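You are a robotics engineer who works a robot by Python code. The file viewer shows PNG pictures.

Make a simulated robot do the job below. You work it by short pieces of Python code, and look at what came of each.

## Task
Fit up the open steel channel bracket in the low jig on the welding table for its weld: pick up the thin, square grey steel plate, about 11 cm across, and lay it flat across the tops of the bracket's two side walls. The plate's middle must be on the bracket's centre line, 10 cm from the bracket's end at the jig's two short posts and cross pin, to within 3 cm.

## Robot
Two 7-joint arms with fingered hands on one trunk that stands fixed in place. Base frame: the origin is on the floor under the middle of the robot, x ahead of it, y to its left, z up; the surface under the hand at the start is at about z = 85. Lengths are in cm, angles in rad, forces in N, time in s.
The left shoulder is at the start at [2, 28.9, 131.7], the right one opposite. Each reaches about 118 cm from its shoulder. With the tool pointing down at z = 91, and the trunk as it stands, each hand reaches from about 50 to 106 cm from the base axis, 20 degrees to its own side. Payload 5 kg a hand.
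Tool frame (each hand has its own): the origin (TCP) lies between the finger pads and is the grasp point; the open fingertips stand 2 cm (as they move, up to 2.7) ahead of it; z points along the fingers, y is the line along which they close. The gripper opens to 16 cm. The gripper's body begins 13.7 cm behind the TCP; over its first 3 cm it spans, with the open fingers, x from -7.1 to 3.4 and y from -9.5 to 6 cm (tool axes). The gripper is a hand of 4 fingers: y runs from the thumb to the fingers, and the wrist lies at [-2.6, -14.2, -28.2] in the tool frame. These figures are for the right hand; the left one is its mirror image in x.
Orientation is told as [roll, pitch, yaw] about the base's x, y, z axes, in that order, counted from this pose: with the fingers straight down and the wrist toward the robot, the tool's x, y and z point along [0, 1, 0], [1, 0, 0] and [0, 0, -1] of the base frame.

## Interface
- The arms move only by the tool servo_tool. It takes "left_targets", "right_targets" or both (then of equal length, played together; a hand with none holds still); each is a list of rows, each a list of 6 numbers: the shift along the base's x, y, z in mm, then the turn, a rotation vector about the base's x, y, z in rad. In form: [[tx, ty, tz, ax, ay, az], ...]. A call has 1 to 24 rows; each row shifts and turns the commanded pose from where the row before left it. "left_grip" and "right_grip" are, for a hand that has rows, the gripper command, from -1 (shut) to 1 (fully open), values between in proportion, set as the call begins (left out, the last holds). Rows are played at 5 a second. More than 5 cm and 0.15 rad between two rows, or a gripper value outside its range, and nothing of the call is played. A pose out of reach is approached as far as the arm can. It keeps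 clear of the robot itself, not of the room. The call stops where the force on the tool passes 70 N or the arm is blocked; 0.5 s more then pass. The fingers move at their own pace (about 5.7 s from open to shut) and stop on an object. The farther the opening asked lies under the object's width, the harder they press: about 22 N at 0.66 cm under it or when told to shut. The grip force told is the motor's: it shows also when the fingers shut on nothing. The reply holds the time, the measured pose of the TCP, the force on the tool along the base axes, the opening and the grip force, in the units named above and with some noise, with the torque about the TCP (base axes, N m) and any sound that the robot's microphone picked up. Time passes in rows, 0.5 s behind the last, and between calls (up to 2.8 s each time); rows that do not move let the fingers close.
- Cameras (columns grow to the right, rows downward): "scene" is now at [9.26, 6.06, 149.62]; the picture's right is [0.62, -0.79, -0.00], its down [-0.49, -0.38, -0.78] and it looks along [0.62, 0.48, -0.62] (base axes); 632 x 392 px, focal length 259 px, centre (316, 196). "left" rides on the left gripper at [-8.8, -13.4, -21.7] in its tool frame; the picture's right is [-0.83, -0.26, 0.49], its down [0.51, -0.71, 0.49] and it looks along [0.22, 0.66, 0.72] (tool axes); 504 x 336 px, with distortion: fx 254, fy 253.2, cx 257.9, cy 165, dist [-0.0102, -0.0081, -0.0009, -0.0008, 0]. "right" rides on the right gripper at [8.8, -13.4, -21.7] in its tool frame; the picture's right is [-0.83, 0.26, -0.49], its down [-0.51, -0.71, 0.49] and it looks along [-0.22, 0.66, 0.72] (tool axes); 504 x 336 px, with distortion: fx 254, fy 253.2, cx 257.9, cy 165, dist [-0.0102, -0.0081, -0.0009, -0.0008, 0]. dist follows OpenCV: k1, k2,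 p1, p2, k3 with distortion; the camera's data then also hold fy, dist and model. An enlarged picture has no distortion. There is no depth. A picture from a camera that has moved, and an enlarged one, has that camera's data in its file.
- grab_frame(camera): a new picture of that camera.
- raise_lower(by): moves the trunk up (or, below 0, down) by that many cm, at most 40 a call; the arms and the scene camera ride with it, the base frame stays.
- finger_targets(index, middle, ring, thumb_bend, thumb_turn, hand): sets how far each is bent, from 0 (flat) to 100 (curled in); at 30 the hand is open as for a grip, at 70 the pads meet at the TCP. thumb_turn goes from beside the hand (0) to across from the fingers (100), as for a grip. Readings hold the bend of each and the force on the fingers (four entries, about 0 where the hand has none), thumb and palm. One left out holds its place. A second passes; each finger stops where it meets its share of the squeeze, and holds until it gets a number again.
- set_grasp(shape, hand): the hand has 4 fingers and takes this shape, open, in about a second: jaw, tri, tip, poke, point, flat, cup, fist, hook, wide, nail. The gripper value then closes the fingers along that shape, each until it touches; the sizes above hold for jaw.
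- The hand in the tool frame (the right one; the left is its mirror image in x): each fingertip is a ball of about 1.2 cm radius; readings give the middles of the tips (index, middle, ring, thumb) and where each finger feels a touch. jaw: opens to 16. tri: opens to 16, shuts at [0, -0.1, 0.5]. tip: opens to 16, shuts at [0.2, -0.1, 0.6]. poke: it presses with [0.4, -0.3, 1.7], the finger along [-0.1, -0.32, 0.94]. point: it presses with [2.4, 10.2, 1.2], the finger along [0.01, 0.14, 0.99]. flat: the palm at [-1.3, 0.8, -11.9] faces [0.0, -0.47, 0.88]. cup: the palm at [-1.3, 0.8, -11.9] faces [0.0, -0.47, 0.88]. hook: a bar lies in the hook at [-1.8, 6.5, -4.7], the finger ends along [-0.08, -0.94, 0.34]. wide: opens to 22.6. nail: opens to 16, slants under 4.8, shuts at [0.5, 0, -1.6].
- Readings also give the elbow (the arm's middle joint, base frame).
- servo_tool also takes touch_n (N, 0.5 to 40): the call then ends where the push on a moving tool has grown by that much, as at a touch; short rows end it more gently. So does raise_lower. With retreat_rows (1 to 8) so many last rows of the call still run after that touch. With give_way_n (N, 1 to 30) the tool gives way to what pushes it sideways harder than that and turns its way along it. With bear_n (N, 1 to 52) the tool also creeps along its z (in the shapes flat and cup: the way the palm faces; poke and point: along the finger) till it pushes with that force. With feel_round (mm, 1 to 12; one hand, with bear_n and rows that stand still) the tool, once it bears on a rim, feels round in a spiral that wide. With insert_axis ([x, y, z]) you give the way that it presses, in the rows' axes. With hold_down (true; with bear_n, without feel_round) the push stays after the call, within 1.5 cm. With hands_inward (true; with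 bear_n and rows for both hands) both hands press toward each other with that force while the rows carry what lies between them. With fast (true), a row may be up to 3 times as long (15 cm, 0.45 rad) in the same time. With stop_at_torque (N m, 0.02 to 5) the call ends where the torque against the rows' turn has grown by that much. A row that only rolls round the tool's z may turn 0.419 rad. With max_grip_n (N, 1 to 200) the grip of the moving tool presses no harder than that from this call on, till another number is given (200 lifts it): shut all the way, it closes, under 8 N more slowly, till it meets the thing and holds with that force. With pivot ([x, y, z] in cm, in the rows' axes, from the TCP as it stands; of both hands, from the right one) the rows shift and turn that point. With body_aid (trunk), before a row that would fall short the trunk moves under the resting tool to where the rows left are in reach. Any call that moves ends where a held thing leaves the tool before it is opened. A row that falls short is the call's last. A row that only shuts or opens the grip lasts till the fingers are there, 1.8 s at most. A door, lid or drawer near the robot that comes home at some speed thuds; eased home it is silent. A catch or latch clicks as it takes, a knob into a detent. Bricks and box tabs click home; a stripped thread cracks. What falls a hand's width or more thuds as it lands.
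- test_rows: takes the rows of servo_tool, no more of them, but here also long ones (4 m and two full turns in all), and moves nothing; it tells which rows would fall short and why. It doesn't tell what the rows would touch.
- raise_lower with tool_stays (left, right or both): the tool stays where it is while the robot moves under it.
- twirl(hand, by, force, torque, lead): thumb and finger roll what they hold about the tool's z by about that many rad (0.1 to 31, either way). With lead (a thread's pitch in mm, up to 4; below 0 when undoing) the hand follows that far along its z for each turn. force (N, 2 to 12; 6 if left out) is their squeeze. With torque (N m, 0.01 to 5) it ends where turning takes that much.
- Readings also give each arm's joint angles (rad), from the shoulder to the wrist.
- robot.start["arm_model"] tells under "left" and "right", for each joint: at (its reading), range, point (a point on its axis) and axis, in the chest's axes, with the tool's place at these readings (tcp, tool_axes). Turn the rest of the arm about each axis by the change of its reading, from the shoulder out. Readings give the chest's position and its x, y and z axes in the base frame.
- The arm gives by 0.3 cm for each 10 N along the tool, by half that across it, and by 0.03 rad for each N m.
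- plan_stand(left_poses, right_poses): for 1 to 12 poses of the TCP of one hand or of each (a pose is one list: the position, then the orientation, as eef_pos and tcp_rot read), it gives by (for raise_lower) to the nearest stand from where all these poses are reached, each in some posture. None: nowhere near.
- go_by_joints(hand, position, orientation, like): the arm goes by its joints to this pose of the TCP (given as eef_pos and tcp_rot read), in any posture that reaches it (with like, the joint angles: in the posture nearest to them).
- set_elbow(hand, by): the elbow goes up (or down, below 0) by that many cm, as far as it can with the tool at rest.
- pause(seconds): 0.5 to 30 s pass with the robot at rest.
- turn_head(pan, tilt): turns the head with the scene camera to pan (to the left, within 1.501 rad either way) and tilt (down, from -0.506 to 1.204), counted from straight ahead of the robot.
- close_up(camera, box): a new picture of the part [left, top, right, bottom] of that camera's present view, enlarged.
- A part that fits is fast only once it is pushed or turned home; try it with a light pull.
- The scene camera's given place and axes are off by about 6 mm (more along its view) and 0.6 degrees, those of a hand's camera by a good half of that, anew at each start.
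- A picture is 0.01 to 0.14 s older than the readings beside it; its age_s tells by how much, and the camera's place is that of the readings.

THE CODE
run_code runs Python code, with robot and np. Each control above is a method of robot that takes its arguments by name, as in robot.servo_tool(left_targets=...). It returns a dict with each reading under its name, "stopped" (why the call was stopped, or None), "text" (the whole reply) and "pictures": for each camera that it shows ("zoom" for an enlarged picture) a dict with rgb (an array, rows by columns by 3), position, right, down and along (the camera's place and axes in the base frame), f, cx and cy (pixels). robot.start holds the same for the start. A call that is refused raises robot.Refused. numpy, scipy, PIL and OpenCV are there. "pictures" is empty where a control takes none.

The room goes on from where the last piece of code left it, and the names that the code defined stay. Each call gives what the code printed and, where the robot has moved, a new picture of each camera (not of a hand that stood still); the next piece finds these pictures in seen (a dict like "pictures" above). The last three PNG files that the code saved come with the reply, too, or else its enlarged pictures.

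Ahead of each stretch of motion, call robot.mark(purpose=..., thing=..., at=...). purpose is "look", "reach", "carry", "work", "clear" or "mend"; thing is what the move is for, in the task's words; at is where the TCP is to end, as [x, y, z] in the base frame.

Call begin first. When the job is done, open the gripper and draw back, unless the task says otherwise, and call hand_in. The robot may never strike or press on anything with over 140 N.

Request:
begin()

```text
The code runs in /workdir/runs/start0.
clock: 0.0
left_eef_pos: [51.85, 59.9, 110.38]
left_tcp_rot: [-0.001, 0.0, 0.0]
left_force: [0.3, -0.2, -0.8]
left_torque: [0.02, -0.03, 0.03]
left_grip_width: 15.96
left_finger_force: 0.0
left_shape: jaw
left_bend: [30.0, 30.0, 30.0, 30.0, 97.0]
left_finger forces: [0.1, 0.1, 0.1, 0.0, 0.1, 0.0]
left_fingertips: [[-1.1, 9.14, 0.49], [1.96, 9.19, 0.63], [4.79, 9.3, -0.06], [-0.05, -9.28, 0.32]]
left_joint angles: [2.637, 0.105, -0.853, 2.107, -1.602, 0.723, 1.1]
left_elbow: [25.34, 36.27, 168.95]
right_eef_pos: [73.36, 6.46, 105.98]
right_tcp_rot: [-0.002, 0.002, -0.001]
right_force: [0.5, -0.2, -0.3]
right_torque: [0.0, -0.01, 0.01]
right_grip_width: 15.95
right_finger_force: 0.1
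right_shape: jaw
right_bend: [30.0, 30.0, 30.0, 30.0, 97.0]
right_finger forces: [0.0, 0.0, 0.0, 0.0, 0.1, 0.1]
right_fingertips: [[1.05, 9.09, 0.43], [-1.89, 9.15, 0.56], [-4.8, 9.3, -0.04], [-0.05, -9.26, 0.26]]
right_joint angles: [2.192, 0.017, 0.829, 1.606, 1.499, 0.829, -1.513]
right_elbow: [39.83, -27.24, 155.8]
trunk travel left (down, up): [-31.9, 37.1]
chest position: [1.04, 0.48, 131.63]
chest axes: [[1.0, 0.0, -0.0072], [0.0, 1.0, -0.0031], [0.0072, 0.0031, 1.0]]
head pan, tilt: [0.663, 0.663]
at 0 s; pictures: scene, right, left
```

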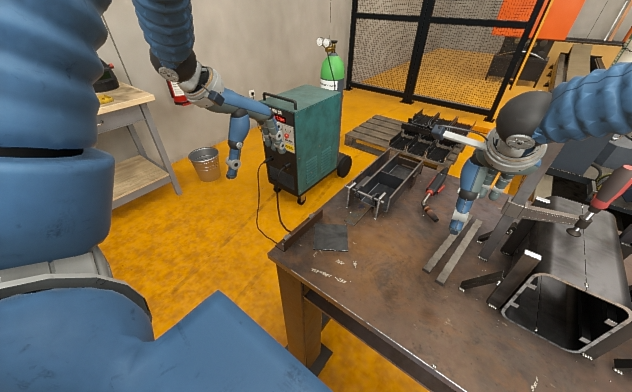

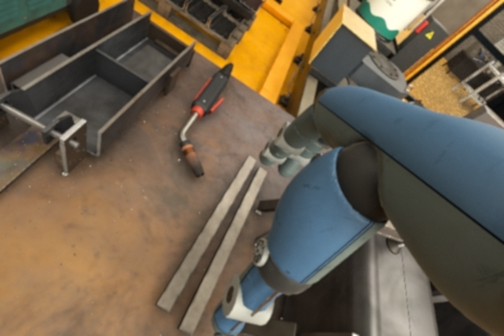

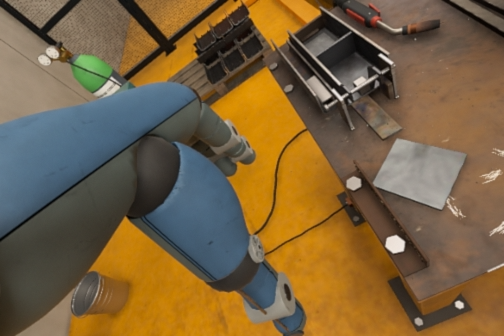

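```python
import numpy as np, cv2
from PIL import Image
S=robot.start
print(S.keys())
for k,p in S['pictures'].items():
    print(k,{a:(b if a!='rgb' else b.shape) for a,b in p.items()})
def cu(cam,box,name):
    r=robot.close_up(camera=cam,box=box)
    p=r['pictures']['zoom']
    Image.fromarray(p['rgb']).save(name)
    print(name,{a:(b if a!='rgb' else b.shape) for a,b in p.items()})
    return p
z1=cu('scene',[270,140,440,270],'z1.png')
z2=cu('left',[340,110,490,230],'z2.png')
z3=cu('left',[260,0,430,150],'z3.png')
```

```text
dict_keys(['stopped', 'text', 'clock', 'left_eef_pos', 'left_tcp_rot', 'left_force', 'left_torque', 'left_grip_width', 'left_finger_force', 'left_shape', 'left_bend', 'left_finger forces', 'left_fingertips', 'left_joint angles', 'left_elbow', 'right_eef_pos', 'right_tcp_rot', 'right_force', 'right_torque', 'right_grip_width', 'right_finger_force', 'right_shape', 'right_bend', 'right_finger forces', 'right_fingertips', 'right_joint angles', 'right_elbow', 'trunk travel left (down, up)', 'chest position', 'chest axes', 'head pan, tilt', 'pictures', 'arm_model'])
scene {'position': array([  9.26,   6.06, 149.62]), 'right': array([ 0.616 , -0.7878, -0.002 ]), 'down': array([-0.491 , -0.3819, -0.783 ]), 'along': array([ 0.616 ,  0.4833, -0.622 ]), 'f': 259.4, 'cx': 316.0, 'cy': 196.0, 'age_s': 0.117, 'rgb': (392, 632, 3)}
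right {'position': array([ 60.07,  15.21, 127.65]), 'right': array([ 0.2612, -0.8334,  0.4871]), 'down': array([-0.7082, -0.5084, -0.4898]), 'along': array([ 0.6559, -0.2171, -0.723 ]), 'f': 254.0, 'cx': 257.9, 'cy': 165.0, 'fy': 253.2, 'dist': array([-0.0102, -0.0081, -0.0009, -0.0008,  0.    ]), 'model': 'radial', 'age_s': 0.113, 'rgb': (336, 504, 3)}
left {'position': array([ 38.66,  51.24, 132.02]), 'right': array([-0.2603, -0.8347, -0.4853]), 'down': array([-0.7092,  0.5064, -0.4906]), 'along': array([ 0.6553,  0.2164, -0.7237]), 'f': 254.0, 'cx': 257.9, 'cy': 165.0, 'fy': 253.2, 'dist': array([-0.0102, -0.0081, -0.0009, -0.0008,  0.    ]), 'model': 'radial', 'age_s': 0.134, 'rgb': (336, 504, 3)}
z1.png {'position': array([  9.26,   6.06, 149.62]), 'right': array([ 0.616 , -0.7878, -0.002 ]), 'down': array([-0.491 , -0.3819, -0.783 ]), 'along': array([ 0.616 ,  0.4833, -0.622 ]), 'f': 782.2, 'cx': 198.4, 'cy': 168.9, 'age_s': 0.117, 'rgb': (392, 632, 3)}
z2.png {'position': array([ 38.66,  51.24, 132.02]), 'right': array([-0.2603, -0.8347, -0.4853]), 'down': array([-0.7092,  0.5064, -0.4906]), 'along': array([ 0.6553,  0.2164, -0.7237]), 'f': 687.0, 'cx': -179.5, 'cy': 151.3, 'age_s': 0.134, 'rgb': (332, 504, 3)}
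z3.png {'position': array([ 38.66,  51.24, 132.02]), 'right': array([-0.2603, -0.8347, -0.4853]), 'down': array([-0.7092,  0.5064, -0.4906]), 'along': array([ 0.6553,  0.2164, -0.7237]), 'f': 550.7, 'cx': 59.9, 'cy': 364.3, 'age_s': 0.134, 'rgb': (332, 504, 3)}
at 0 s; pictures: z1.png, z2.png, z3.png
```

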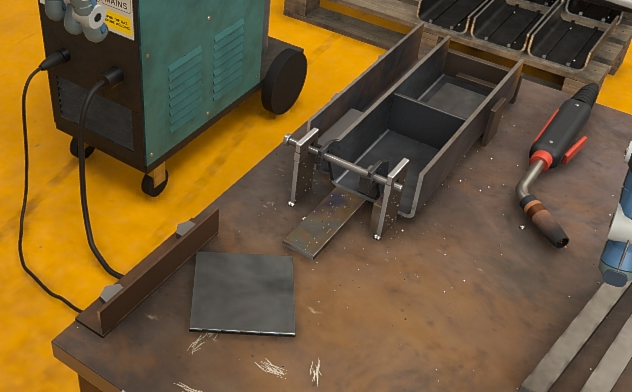

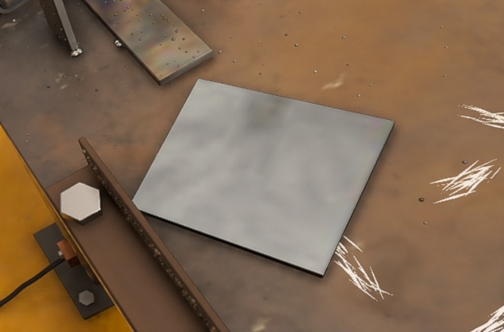

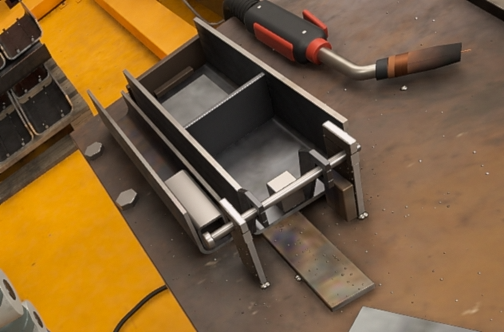

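```python
def cu(cam,box,name,s=2):
    r=robot.close_up(camera=cam,box=box)
    p=r['pictures']['zoom']
    im=Image.fromarray(p['rgb']); im=im.resize((im.width*s,im.height*s),Image.LANCZOS); im.save(name)
    print(name,{a:(b if a!='rgb' else b.shape) for a,b in p.items()})
    return p
b1=cu('scene',[335,145,440,225],'b1.png')
b2=cu('left',[270,5,415,135],'b2.png')
b3=cu('right',[0,0,215,190],'b3.png')
```

```text
b1.png {'position': array([  9.26,   6.06, 149.62]), 'right': array([ 0.616 , -0.7878, -0.002 ]), 'down': array([-0.491 , -0.3819, -0.783 ]), 'along': array([ 0.616 ,  0.4833, -0.622 ]), 'f': 1271.1, 'cx': -34.3, 'cy': 249.9, 'age_s': 0.117, 'rgb': (392, 632, 3)}
b2.png {'position': array([ 38.66,  51.24, 132.02]), 'right': array([-0.2603, -0.8347, -0.4853]), 'down': array([-0.7092,  0.5064, -0.4906]), 'along': array([ 0.6553,  0.2164, -0.7237]), 'f': 636.3, 'cx': 37.1, 'cy': 407.1, 'age_s': 0.134, 'rgb': (332, 504, 3)}
b3.png {'position': array([ 60.07,  15.21, 127.65]), 'right': array([ 0.2612, -0.8334,  0.4871]), 'down': array([-0.7082, -0.5084, -0.4898]), 'along': array([ 0.6559, -0.2171, -0.723 ]), 'f': 428.6, 'cx': 461.1, 'cy': 288.0, 'age_s': 0.113, 'rgb': (332, 504, 3)}
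at 0 s; pictures: b1.png, b2.png, b3.png
```

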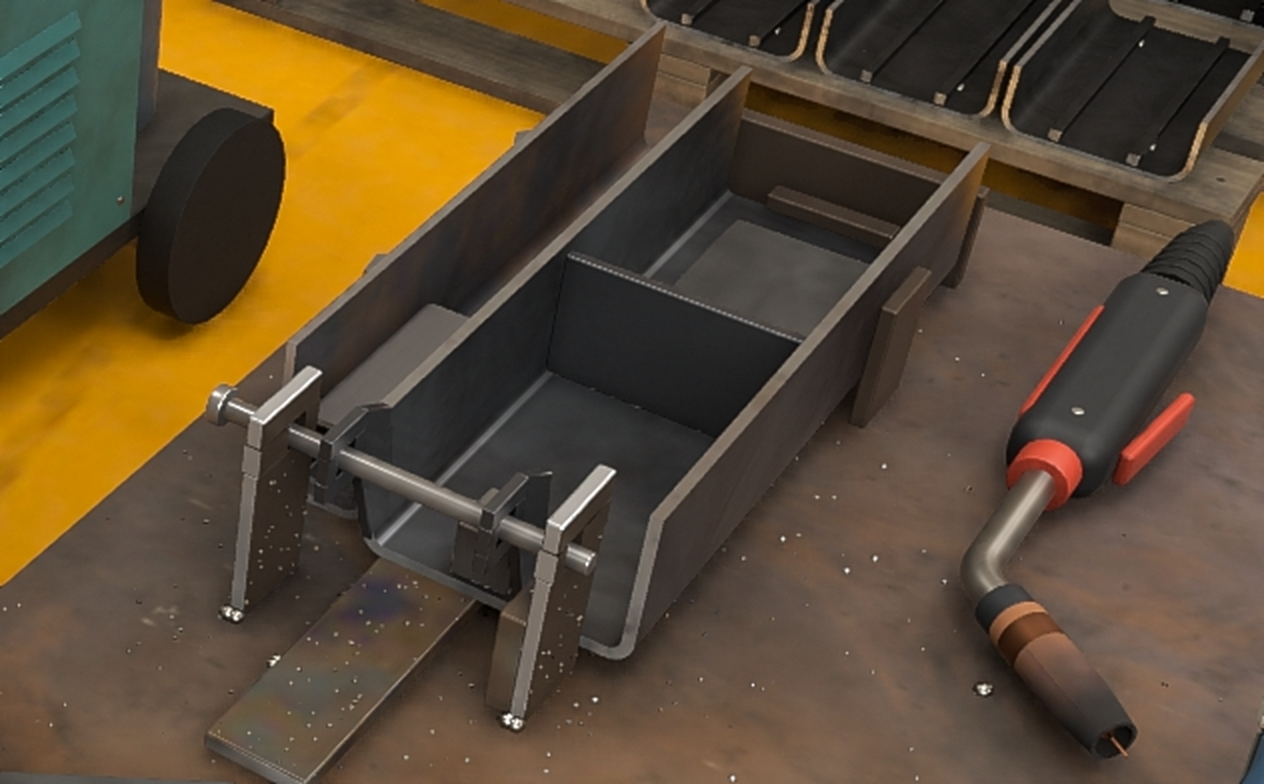

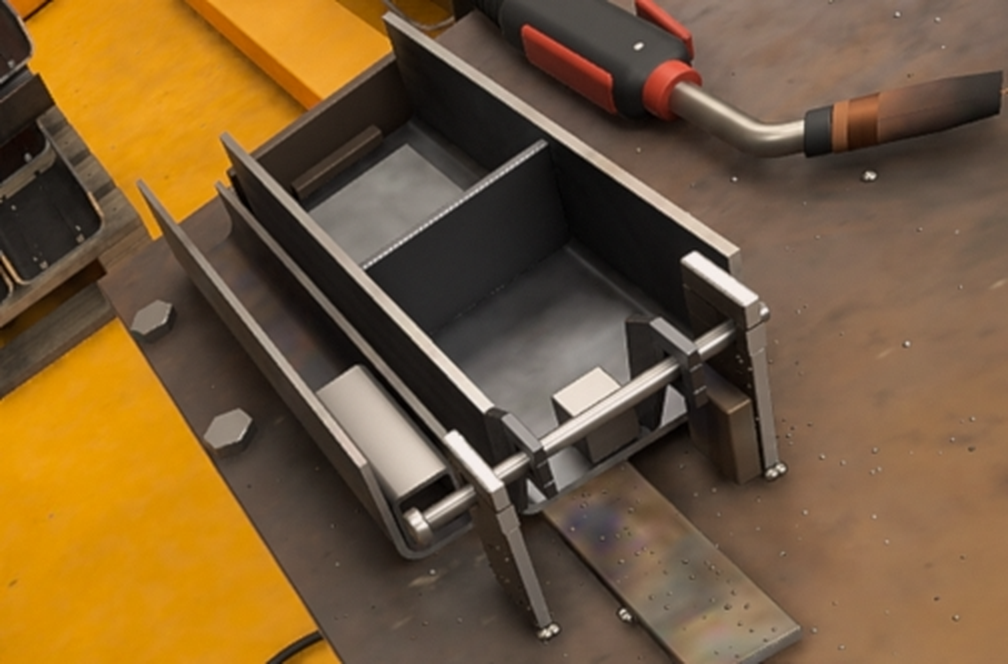

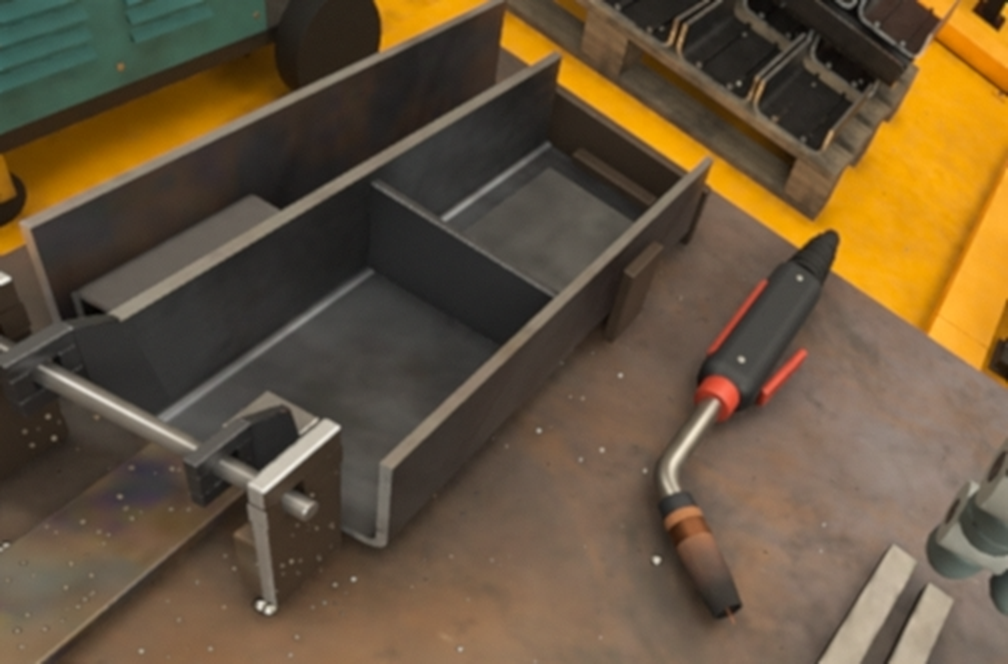

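```python
np.set_printoptions(precision=2,suppress=True)
def ray(p,u,v,s=1):
    u=(u+0.5)/s-0.5; v=(v+0.5)/s-0.5
    d=p['along']+p['right']*(u-p['cx'])/p['f']+p['down']*(v-p['cy'])/p.get('fy',p['f'])
    return np.array(p['position']),d/np.linalg.norm(d)
def tri(rs):
    A=np.zeros((3,3));b=np.zeros(3)
    for o,d in rs:
        M=np.eye(3)-np.outer(d,d);A+=M;b+=M@o
    x=np.linalg.solve(A,b)
    return x,[round(float(np.linalg.norm(np.cross(x-o,d))),2) for o,d in rs]
def onz(r,z):
    o,d=r; return o+d*(z-o[2])/d[2]
def proj(p,x,s=1):
    d=np.array(x)-p['position'];z=d@p['along']
    return (np.array([p['cx']+p['f']*(d@p['right'])/z,p['cy']+p.get('fy',p['f'])*(d@p['down'])/z])+0.5)*s-0.5
pts={'Rnear':[(658,517),(735,254),(386,465)],'Rfar':[(984,145),(388,14),(708,158)],'Lfar':[(745,68),(225,135),(556,55)],'Lnear':[(385,402),(490,410),(117,314)],
'postRfoot':[(512,721),(776,470),(265,605)],'postRtopfar':[(606,467),(692,256),(331,423)],'postRtopnear':[(554,525),(752,303),(257,490)],'ball':[(984,689),(869,176),(656,560)],
'divL':[(570,255),(364,267),(375,183)]}
B={}
for k,v in pts.items():
    B[k]=tri([ray(p,*uv,2) for p,uv in zip((b1,b2,b3),v)]); print(k,B[k])
p1=cu('scene',[300,212,365,262],'p1.png')
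p2=cu('left',[362,128,476,218],'p2.png')
```

```text
Rnear (array([81.02, 28.86, 92.95]), [0.53, 0.34, 0.31])
Rfar (array([113.21,  29.08,  93.23]), [0.43, 0.34, 0.25])
Lfar (array([113.08,  39.95,  93.22]), [0.44, 0.27, 0.32])
Lnear (array([81.02, 39.85, 93.  ]), [0.63, 0.35, 0.37])
postRfoot (array([76.34, 30.87, 85.42]), [0.66, 0.45, 0.3])
postRtopfar (array([80.47, 30.83, 94.59]), [0.58, 0.35, 0.35])
postRtopnear (array([76.6 , 30.82, 94.39]), [0.59, 0.38, 0.37])
ball (array([88.87, 18.02, 85.26]), [0.55, 0.44, 0.27])
divL (array([95.21, 39.34, 92.58]), [0.61, 0.33, 0.37])
p1.png {'position': array([  9.26,   6.06, 149.62]), 'right': array([ 0.62, -0.79, -0.  ]), 'down': array([-0.49, -0.38, -0.78]), 'along': array([ 0.62,  0.48, -0.62]), 'f': 2033.8, 'cx': 186.6, 'cy': -125.4, 'age_s': 0.117, 'rgb': (392, 632, 3)}
p2.png {'position': array([ 38.66,  51.24, 132.02]), 'right': array([-0.26, -0.83, -0.49]), 'down': array([-0.71,  0.51, -0.49]), 'along': array([ 0.66,  0.22, -0.72]), 'f': 920.0, 'cx': -338.6, 'cy': 135.5, 'age_s': 0.134, 'rgb': (332, 504, 3)}
at 0 s; pictures: p1.png, p2.png
```

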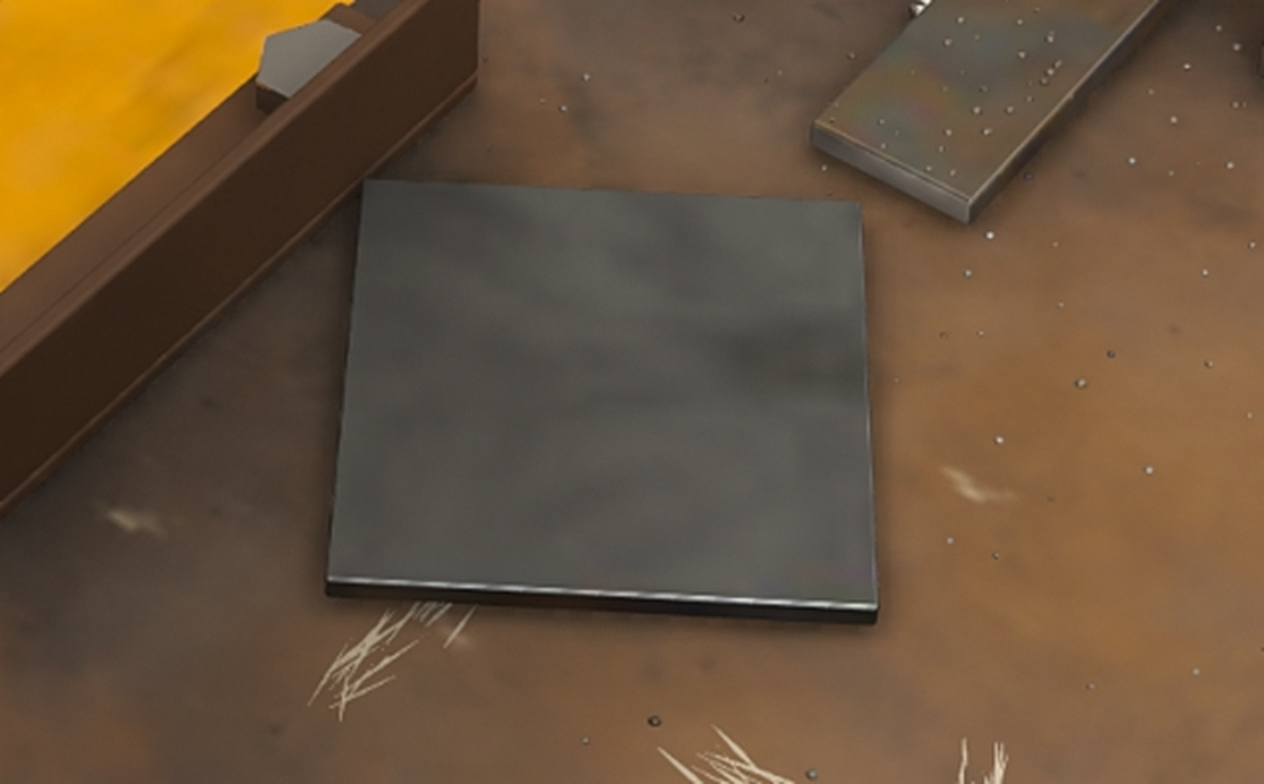

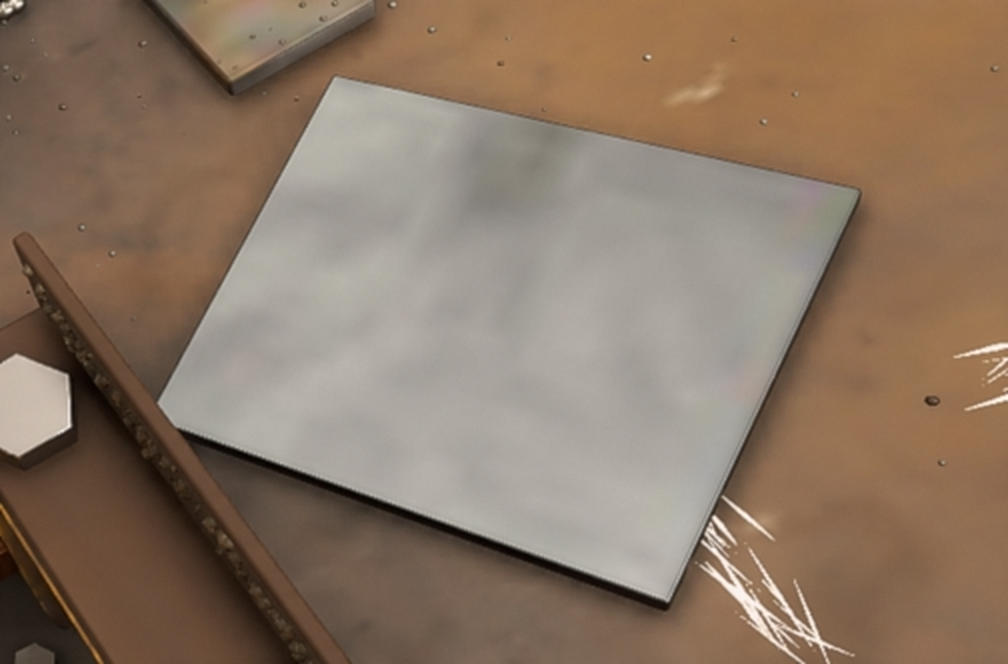

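```python
pp={'far':[(861,203),(336,76)],'right':[(878,606),(861,190)],'near':[(327,579),(669,600)],'barR':[(969,205),(374,0)],'barLtop':[(813,124),(231,81)],'barLbot':[(812,144),(233,94)],'spat1':[(654,720),(932,400)],'spat2':[(1080,383),(647,57)],'spat3':[(999,439),(500,63)],'spat4':[(563,107),(112,253)],'spat5':[(586,77),(81,227)]}
P={}
for k,v in pp.items():
    P[k]=tri([ray(p,*uv,2) for p,uv in zip((p1,p2),v)]); print(k,P[k])
for z in (85.5,85.8):
  for p,cs in ((p1,[(861,203),(878,606),(327,579),(364,181)]),(p2,[(336,76),(861,190),(669,600),(150,418)])):
    c=np.array([onz(ray(p,*uv,2),z) for uv in cs]);print(c, c.mean(0))
    for i in range(4):
        d=c[(i+1)%4]-c[i];print(np.linalg.norm(d).round(2),np.degrees(np.arctan2(d[1],d[0])).round(1))
print('fence', onz(ray(p1,477,85,2),85.1), onz(ray(p1,0,515,2),85.1))
print('thick', proj(p1,P['right'][0],2),proj(p1,P['right'][0]-[0,0,.5],2))
print(S['arm_model'])
```

```text
far (array([66.69, 37.01, 86.25]), [0.54, 0.54])
right (array([57.54, 30.65, 86.03]), [0.59, 0.59])
near (array([51.34, 39.61, 86.1 ]), [0.67, 0.67])
barR (array([68.03, 35.05, 86.39]), [0.59, 0.59])
barLtop (array([67.96, 39.11, 86.48]), [0.57, 0.57])
barLbot (array([68.01, 39.11, 85.82]), [0.57, 0.57])
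spat1 (array([52.93, 32.75, 85.45]), [0.65, 0.65])
spat2 (array([64.27, 30.77, 85.66]), [0.44, 0.44])
spat3 (array([66.56, 32.6 , 82.16]), [0.99, 0.99])
spat4 (array([65.44, 44.16, 85.91]), [0.56, 0.56])
spat5 (array([66.64, 44.38, 85.85]), [0.57, 0.57])
[[66.65 37.36 85.5 ]
 [57.24 30.93 85.5 ]
 [51.   40.06 85.5 ]
 [60.42 46.5  85.5 ]] [58.83 38.71 85.5 ]
11.4 -145.6
11.07 124.3
11.41 34.4
11.07 -55.7
[[67.77 36.53 85.5 ]
 [58.37 30.09 85.5 ]
 [52.16 39.13 85.5 ]
 [61.52 45.63 85.5 ]] [59.95 37.84 85.5 ]
11.4 -145.6
10.97 124.5
11.4 34.8
11.04 -55.5
[[66.39 37.22 85.8 ]
 [57.02 30.81 85.8 ]
 [50.81 39.9  85.8 ]
 [60.18 46.31 85.8 ]] [58.6  38.56 85.8 ]
11.35 -145.6
11.01 124.3
11.35 34.4
11.02 -55.7
[[67.58 36.63 85.8 ]
 [58.24 30.22 85.8 ]
 [52.07 39.21 85.8 ]
 [61.37 45.66 85.8 ]] [59.81 37.93 85.8 ]
11.33 -145.6
10.9 124.5
11.32 34.8
10.97 -55.5
fence [64.81 46.64 85.1 ] [48.44 46.65 85.1 ]
thick [899.8  586.24] [897.84 602.59]
{'left': {'at': [2.63772, 0.10542, -0.85434, 2.10731, -1.60151, 0.72292, 1.09921], 'range': [[-1.15192, 2.96706], [-0.40143, 2.56563], [-2.56563, 2.56563], [0.03491, 2.51327], [-2.86234, 2.86234], [-2.00713, 2.00713], [-3.00197, 3.00197]], 'point': [[1.05, 20.42, 0.16], [1.05, 28.5, 0.19], [7.41, 29.88, 11.92], [24.11, 35.69, 37.98], [29.4, 45.16, 29.69], [35.62, 61.81, 7.97], [38.99, 61.83, 3.62]], 'axis': [[0.0, -1.0, -0.0031], [-0.8792, -0.0015, 0.4765], [-0.4739, -0.1025, -0.8746], [-0.6959, 0.6522, 0.3006], [-0.2216, -0.5932, 0.7739], [-0.7041, -0.4518, -0.5479], [-0.6125, -0.004, 0.7904]], 'slides': [False, False, False, False, False, False, False], 'tcp': [50.25, 59.31, -20.05], 'tool_axes': [[-0.0001, 1.0, 0.005], [0.9999, 0.0001, 0.0135], [0.0135, 0.005, -0.9999]]}, 'right': {'at': [2.19283, 0.01745, 0.82903, 1.60483, 1.49924, 0.82921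, -1.51355], 'range': [[-1.15192, 2.96706], [-0.40143, 2.56563], [-2.56563, 2.56563], [0.03491, 2.51327], [-2.86234, 2.86234], [-2.00713, 2.00713], [-3.00197, 3.00197]], 'point': [[1.05, -21.23, 0.04], [1.05, -29.31, 0.01], [11.9, -29.57, 7.91], [38.61, -27.61, 24.47], [46.48, -17.83, 19.09], [57.15, 2.92, 3.48], [60.52, 2.94, -0.86]], 'axis': [[0.0, -1.0, -0.0031], [0.5885, 0.0025, -0.8085], [0.8084, -0.0192, 0.5884], [-0.4244, 0.6736, 0.6051], [0.3801, 0.7391, -0.5561], [-0.7893, -0.0541, -0.6116], [0.6123, 0.0042, -0.7906]], 'slides': [False, False, False, False, False, False, False], 'tcp': [71.77, 5.71, -24.51], 'tool_axes': [[-0.0002, 1.0, 0.0052], [0.9999, 0.0001, 0.0132], [0.0132, 0.0052, -0.9999]]}}
at 0 s; pictures: none, as the robot has not moved
```

```python
h1=cu('scene',[205,95,305,190],'h1.png')
h2=cu('scene',[425,160,525,245],'h2.png')
h3=cu('left',[170,100,330,336],'h3.png')
```

```text
h1.png {'position': array([  9.26,   6.06, 149.62]), 'right': array([ 0.62, -0.79, -0.  ]), 'down': array([-0.49, -0.38, -0.78]), 'along': array([ 0.62,  0.48, -0.62]), 'f': 1070.4, 'cx': 567.7, 'cy': 416.8, 'age_s': 0.117, 'rgb': (392, 632, 3)}
h2.png {'position': array([  9.26,   6.06, 149.62]), 'right': array([ 0.62, -0.79, -0.  ]), 'down': array([-0.49, -0.38, -0.78]), 'along': array([ 0.62,  0.48, -0.62]), 'f': 1196.3, 'cx': -417.3, 'cy': 166.0, 'age_s': 0.117, 'rgb': (392, 632, 3)}
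h3.png {'position': array([ 38.66,  51.24, 132.02]), 'right': array([-0.26, -0.83, -0.49]), 'down': array([-0.71,  0.51, -0.49]), 'along': array([ 0.66,  0.22, -0.72]), 'f': 353.1, 'cx': 262.8, 'cy': 90.7, 'age_s': 0.134, 'rgb': (332, 504, 3)}
at 0 s; pictures: h1.png, h2.png, h3.png
```

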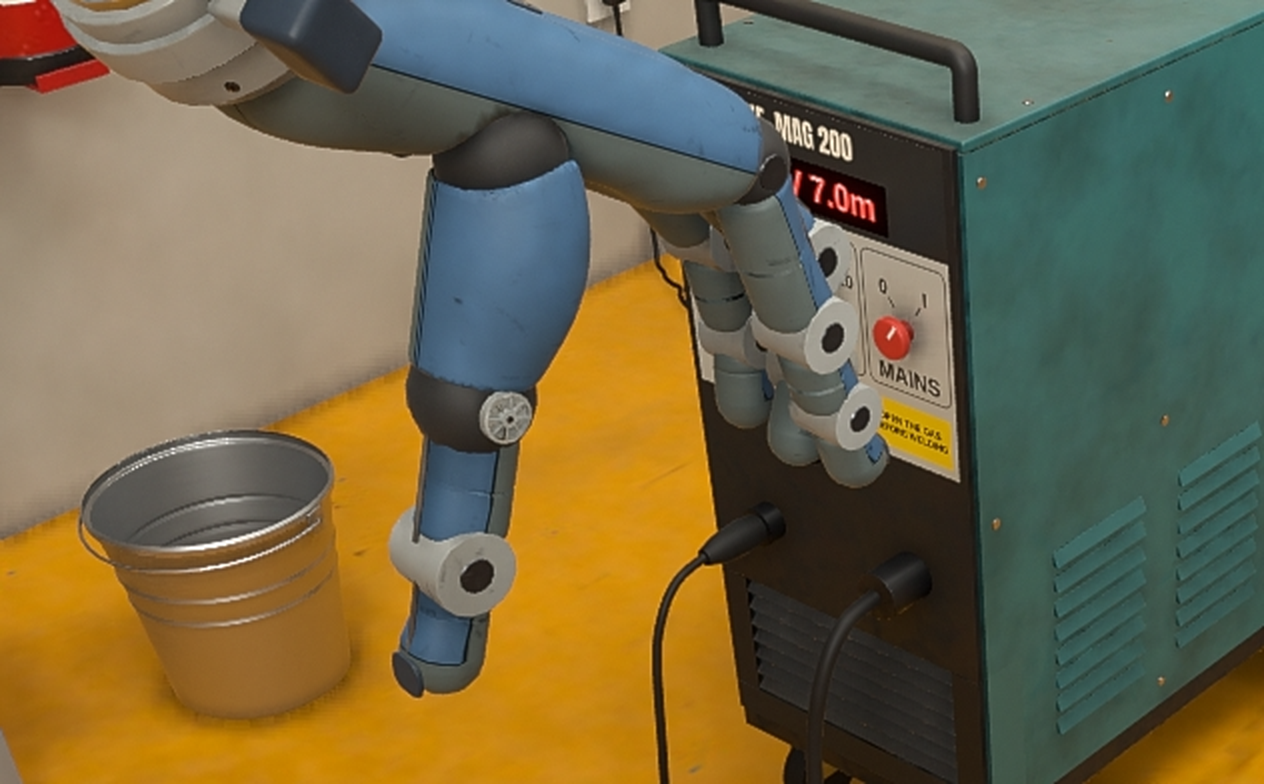

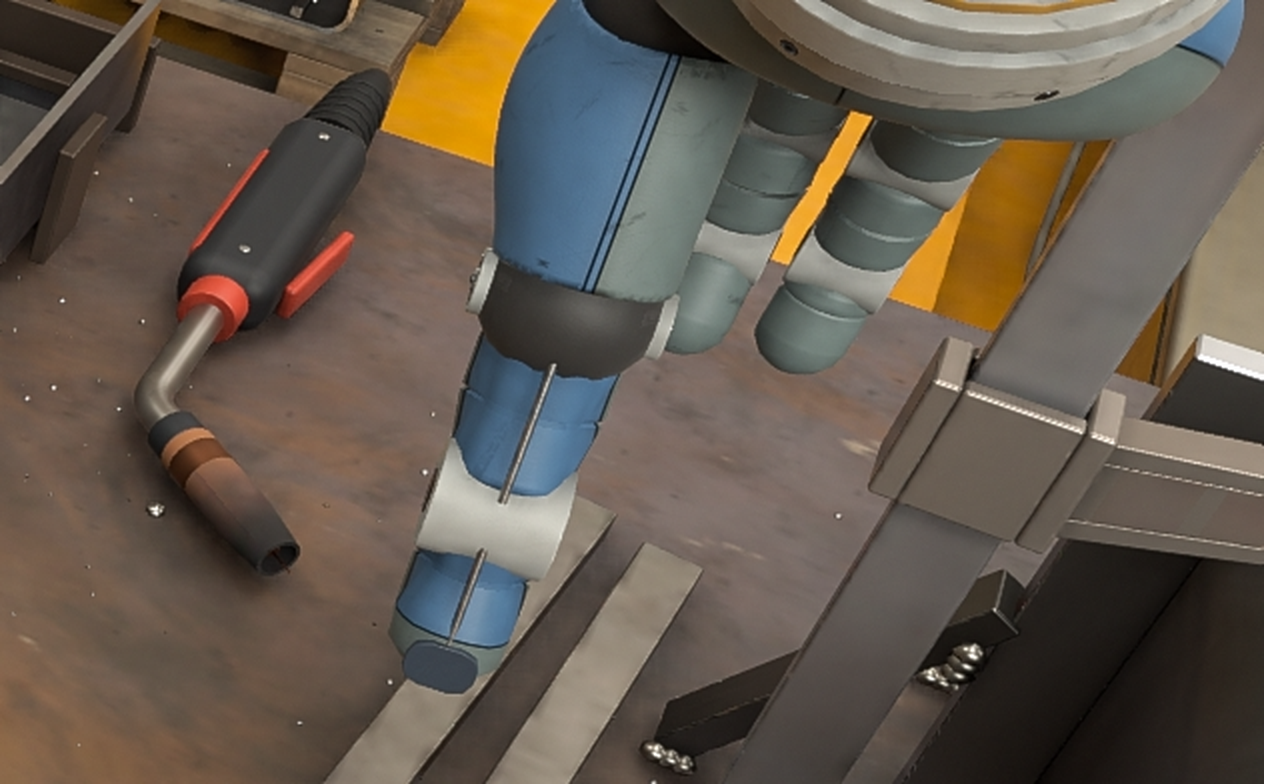

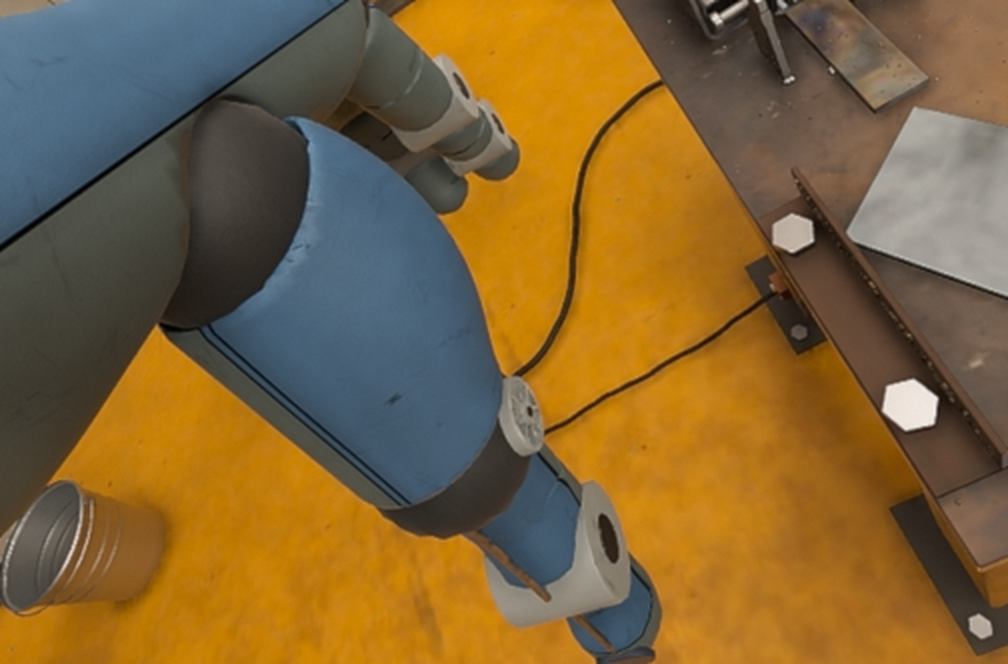

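```python
w1=cu('scene',[360,160,425,205],'w1.png')
w2=cu('left',[310,35,395,100],'w2.png')
w3=cu('scene',[265,200,345,265],'w3.png')
```

```text
w1.png {'position': array([  9.26,   6.06, 149.62]), 'right': array([ 0.62, -0.79, -0.  ]), 'down': array([-0.49, -0.38, -0.78]), 'along': array([ 0.62,  0.48, -0.62]), 'f': 2259.7, 'cx': -350.4, 'cy': 313.6, 'age_s': 0.117, 'rgb': (392, 632, 3)}
w2.png {'position': array([ 38.66,  51.24, 132.02]), 'right': array([-0.26, -0.83, -0.49]), 'down': array([-0.71,  0.51, -0.49]), 'along': array([ 0.66,  0.22, -0.72]), 'f': 1273.5, 'cx': -225.8, 'cy': 658.6, 'age_s': 0.134, 'rgb': (332, 504, 3)}
w3.png {'position': array([  9.26,   6.06, 149.62]), 'right': array([ 0.62, -0.79, -0.  ]), 'down': array([-0.49, -0.38, -0.78]), 'along': array([ 0.62,  0.48, -0.62]), 'f': 1564.4, 'cx': 382.3, 'cy': -24.1, 'age_s': 0.117, 'rgb': (392, 632, 3)}
at 0 s; pictures: w1.png, w2.png, w3.png
```

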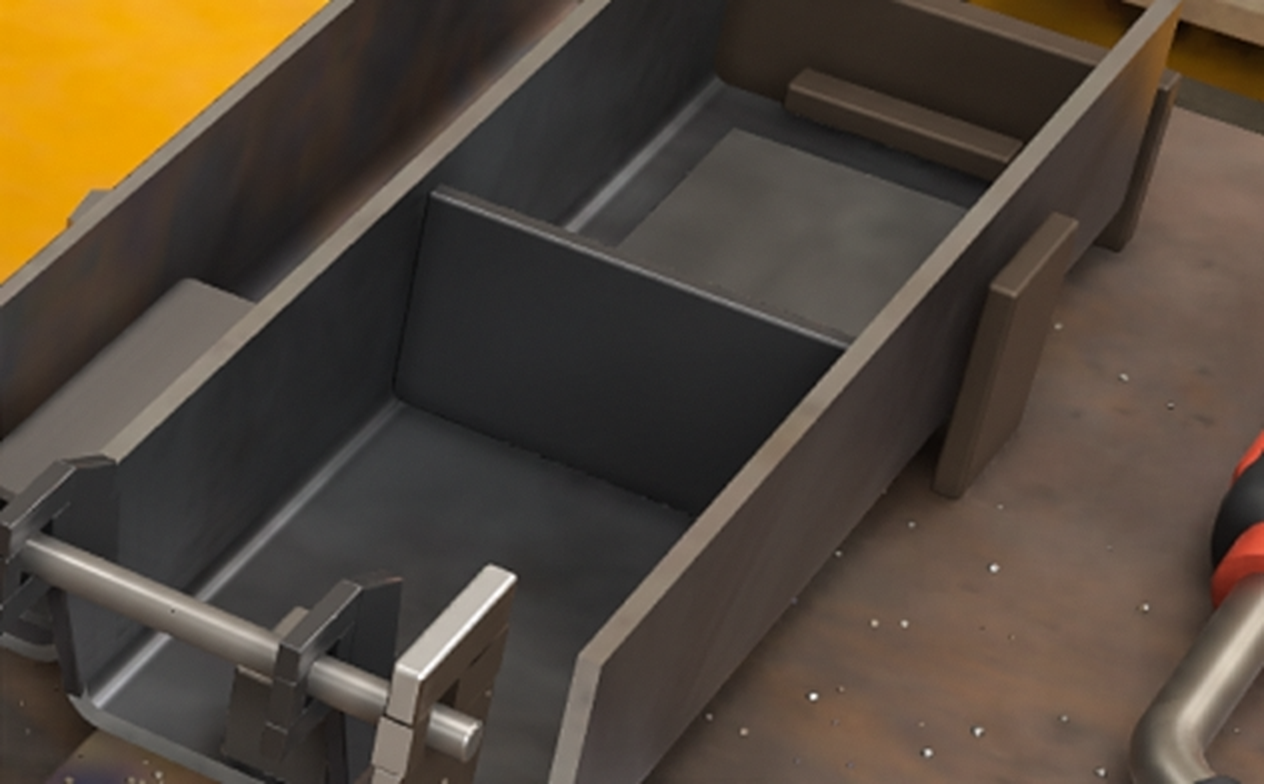

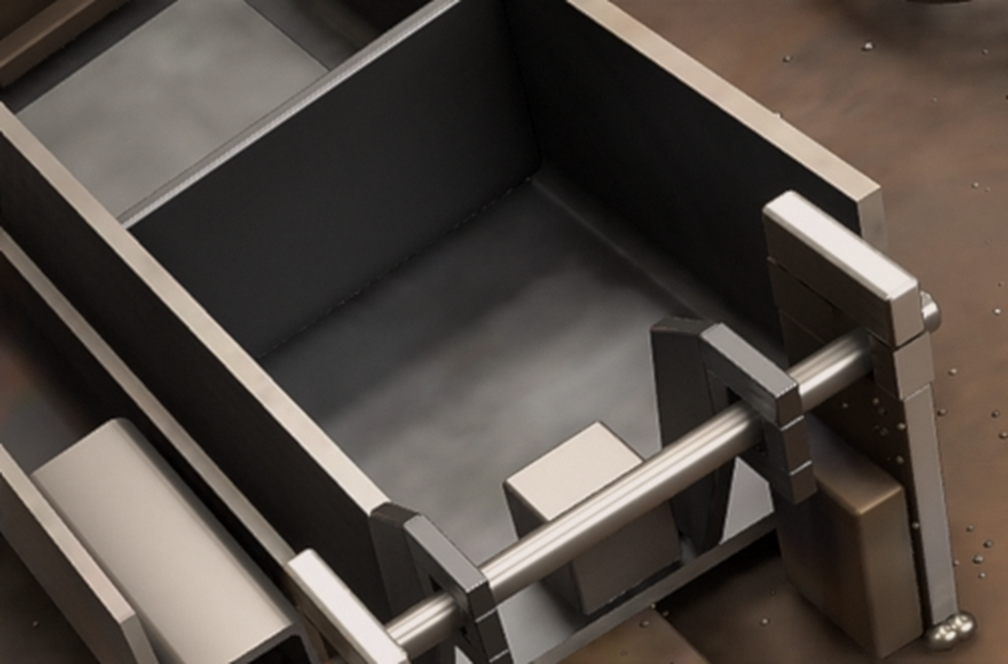

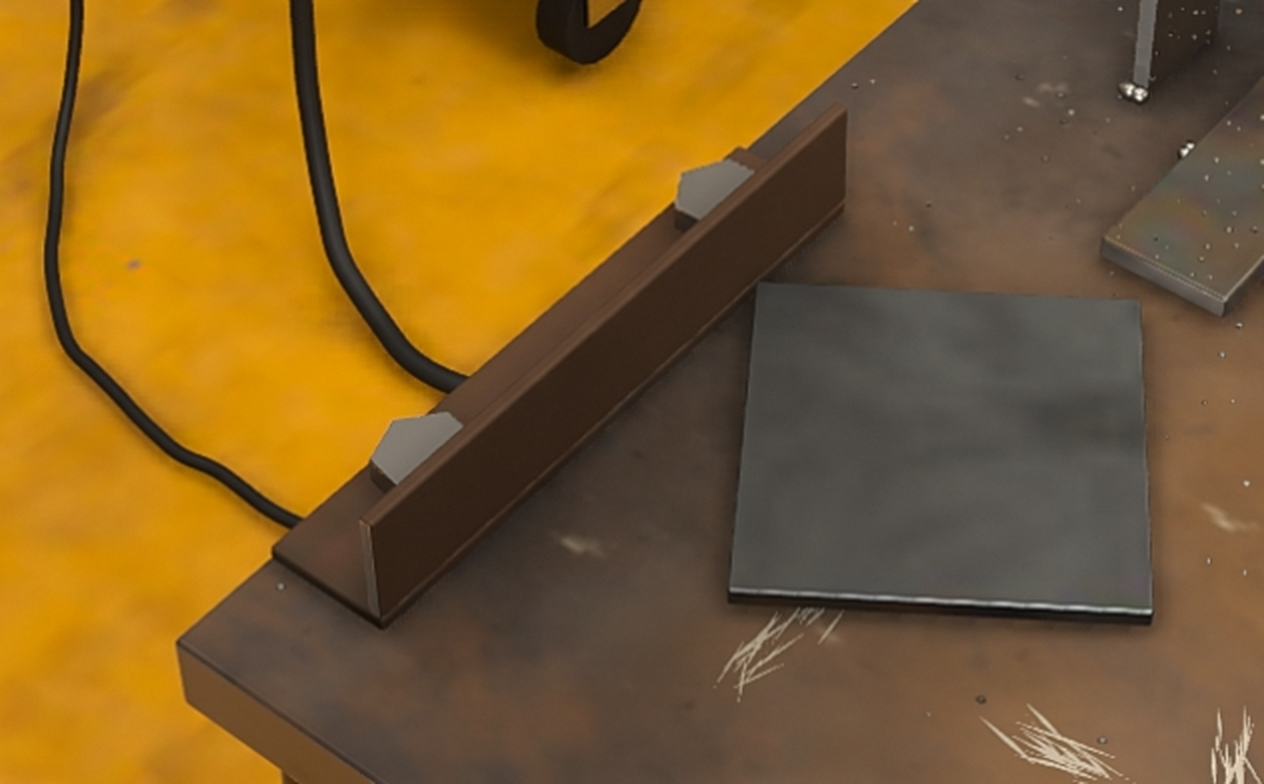

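```python
from scipy.optimize import least_squares
from scipy.spatial.transform import Rotation as Ro
def corr(p,c):
    # c: shift in camera axes (cm), rotation in camera axes (rad)
    M=np.array([p['right'],p['down'],p['along']]).T
    q=dict(p); q['position']=np.array(p['position'])+M@c[:3]
    N=M@Ro.from_rotvec(c[3:]).as_matrix()
    q['right'],q['down'],q['along']=N.T
    return q
obs=[]
for k,v in pts.items():
    if k in('divL',):continue
    for ci,p,uv in zip((0,1,2),(b1,b2,b3),v): obs.append((k,ci,p,uv))
for k,v in pp.items():
    if k=='spat3':continue
    for ci,p,uv in zip((0,1),(p1,p2),v): obs.append((k,ci,p,uv))
obs+= [('Rout',0,w1,(601,663)),('Rout',1,w2,(880,186)),('Rin',0,w1,(581,654)),('Rin',1,w2,(859,201)),('fenceTop',0,w3,(842,107)),('fenceTop',1,p2,(21,236))]
def BA(obs,extra=None):
    names=sorted({o[0] for o in obs})
    X0=[tri([ray(p,*uv,2) for k,ci,p,uv in obs if k==n])[0] for n in names]
    sig=np.array([[.45,.45,.7]+[.007]*3,[.25,.25,.35]+[.004]*3,[.25,.25,.35]+[.004]*3])
    def f(x):
        C=x[:18].reshape(3,6);X=dict(zip(names,x[18:].reshape(-1,3)))
        r=list((C/sig).ravel())
        for k,ci,p,uv in obs: r+=list((proj(corr(p,C[ci]),X[k],2)-uv)/2.0)
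        r+=[(X['far'][2]-X['right'][2])/.03,(X['near'][2]-X['right'][2])/.03,(X['Rfar'][2]-X['Rnear'][2])/.05,(X['Rfar'][2]-X['Lfar'][2])/.05]
        if extra: r+=extra(X,C)
        return np.array(r)
    s=least_squares(f,np.r_[np.zeros(18),np.ravel(X0)])
    cov=np.linalg.inv(s.jac.T@s.jac); sd=np.sqrt(np.diag(cov))
    return s.x[:18].reshape(3,6),dict(zip(names,s.x[18:].reshape(-1,3))),dict(zip(names,sd[18:].reshape(-1,3))),s
C,X,SD,s=BA(obs)
np.set_printoptions(precision=3,suppress=True)
print(C,s.cost)
for k in X: print(k,X[k],SD[k])
zt=X['Rout'][2]
q=corr(w2,C[1])
for n,uv in dict(Lout1=(0,133),Lout2=(368,513),Lin1=(0,102),Lin2=(388,500),Rin1=(568,0),Rin2=(859,201),Rout1=(607,0),Rout2=(880,186)).items(): print(n,onz(ray(q,*uv,2),zt))
q=corr(w1,C[0])
for n,uv in dict(Lout1=(100,452),Lout2=(583,0),Lin1=(118,461),Lin2=(612,0),Rin1=(581,654),Rin2=(1153,0),Rout1=(601,663),Rout2=(1178,0)).items(): print(n,onz(ray(q,*uv,2),zt))
zp=X['far'][2]
q=corr(p1,C[0]);c=np.array([onz(ray(q,*uv,2),zp) for uv in [(861,203),(878,606),(327,579),(364,181)]]);print(c,c.mean(0))
q=corr(w3,C[0]);print('fence',onz(ray(q,384,626,2),zp-.6),onz(ray(q,845,208,2),zp-.6),onz(ray(q,371,526,2),X['fenceTop'][2]))
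```

```text
[[ 0.659  0.635  0.798  0.009  0.004  0.001]
 [-0.11   0.121 -0.128 -0.002  0.003 -0.004]
 [ 0.048 -0.116 -0.259 -0.001  0.002  0.003]] 431.7760585568081
Lfar [114.173  39.872  92.925] [0.726 0.286 0.441]
Lnear [81.318 39.652 93.024] [0.411 0.235 0.421]
Rfar [114.243  28.871  92.926] [0.722 0.27  0.438]
Rin [81.381 28.858 92.912] [0.409 0.222 0.42 ]
Rnear [81.317 28.657 92.933] [0.412 0.223 0.433]
Rout [81.356 28.411 92.943] [0.409 0.223 0.42 ]
ball [89.18  17.806 85.222] [0.505 0.265 0.511]
barLbot [68.637 38.789 85.421] [0.334 0.227 0.482]
barLtop [68.598 38.783 86.076] [0.332 0.226 0.476]
barR [68.595 34.694 86.044] [0.33  0.22  0.472]
far [67.238 36.66  85.94 ] [0.318 0.221 0.463]
fenceTop [65.472 46.035 89.433] [0.315 0.242 0.457]
near [51.726 39.255 85.953] [0.241 0.22  0.462]
postRfoot [76.513 30.666 85.553] [0.384 0.227 0.484]
postRtopfar [80.745 30.634 94.596] [0.401 0.221 0.409]
postRtopnear [76.835 30.619 94.425] [0.369 0.217 0.405]
right [57.892 30.277 85.944] [0.266 0.216 0.462]
spat1 [53.264 32.387 85.392] [0.248 0.215 0.465]
spat2 [64.825 30.332 85.579] [0.305 0.218 0.471]
spat4 [66.076 43.877 85.496] [0.321 0.24  0.486]
spat5 [67.308 44.103 85.405] [0.33  0.242 0.489]
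Lout1 [101.487  40.139  92.943]
Lout2 [81.358 39.863 92.943]
Lin1 [102.726  39.607  92.943]
Lin2 [81.369 39.391 92.943]
Rin1 [92.536 28.972 92.943]
Rin2 [81.434 28.846 92.943]
Rout1 [91.713 28.471 92.943]
Rout2 [81.479 28.369 92.943]
Lout1 [81.424 39.856 92.943]
Lout2 [105.183  40.037  92.943]
Lin1 [81.372 39.394 92.943]
Lin2 [105.616  39.478  92.943]
Rin1 [81.262 28.833 92.943]
Rin2 [113.705  29.049  92.943]
Rout1 [81.238 28.394 92.943]
Rout2 [114.078  28.567  92.943]
[[67.177 36.647 85.94 ]
 [57.779 30.285 85.94 ]
 [51.651 39.306 85.94 ]
 [61.04  45.687 85.94 ]] [59.412 37.981 85.94 ]
fence [45.662 45.923 85.34 ] [65.685 46.007 85.34 ] [45.469 45.765 89.433]
at 0 s; pictures: none, as the robot has not moved
```

```python
for k,ci,p,uv in obs: print(k,ci,(proj(corr(p,C[ci]),X[k],2)-uv).round(1))
for p in (p1,p2,b3):
    M=np.array([p['right'],p['down'],p['along']]);print(M@M.T)
```

```text
Rnear 0 [-0.1 -0.6]
Rnear 1 [0.4 1.2]
Rnear 2 [ 0.7 -0. ]
Rfar 0 [-1.1 -1.2]
Rfar 1 [ 0.7 -0.1]
Rfar 2 [1.2 0.8]
Lfar 0 [-1.8  1.8]
Lfar 1 [-1.2 -2.3]
Lfar 2 [1.4 0.1]
Lnear 0 [0.6 0.9]
Lnear 1 [-1.6 -1.3]
Lnear 2 [-0.8  0.9]
postRfoot 0 [ 1.5 -1.5]
postRfoot 1 [0.2 1.8]
postRfoot 2 [-0.3  0.6]
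postRtopfar 0 [ 1.  -1.1]
postRtopfar 1 [0.3 1.2]
postRtopfar 2 [-0.3  0.3]
postRtopnear 0 [ 1.5 -0.5]
postRtopnear 1 [1.1 1.8]
postRtopnear 2 [-0.6 -1.4]
ball 0 [ 1.3 -2. ]
ball 1 [2.2 3.4]
ball 2 [-0.1 -1.5]
far 0 [ 0.9 -1.8]
far 1 [1.  1.8]
right 0 [ 3.3 -3.4]
right 1 [1.2 5.1]
near 0 [ 4.2 -1.4]
near 1 [-0.5  4.9]
barR 0 [ 2.7 -3. ]
barR 1 [1.3 4.8]
barLtop 0 [ 1.6 -1.7]
barLtop 1 [0.7 2.7]
barLbot 0 [ 1.4 -1.4]
barLbot 1 [0.6 2.3]
spat1 0 [ 4.7 -3.5]
spat1 1 [0.7 6.4]
spat2 0 [-24.6  25.2]
spat2 1 [-10.1 -41.3]
spat4 0 [ 0.1 -0.1]
spat4 1 [0.  0.2]
spat5 0 [ 0.4 -0.4]
spat5 1 [0.1 0.7]
Rout 0 [ 1.9 -3.3]
Rout 1 [1.7 3.5]
Rin 0 [ 1.3 -2.2]
Rin 1 [1.1 2.3]
fenceTop 0 [-0.1  0.1]
fenceTop 1 [-0.  -0.1]
[[ 1. -0. -0.]
 [-0.  1. -0.]
 [-0. -0.  1.]]
[[ 1.  0.  0.]
 [ 0.  1. -0.]
 [ 0. -0.  1.]]
[[ 1.  0.  0.]
 [ 0.  1. -0.]
 [ 0. -0.  1.]]
at 0 s; pictures: none, as the robot has not moved
```

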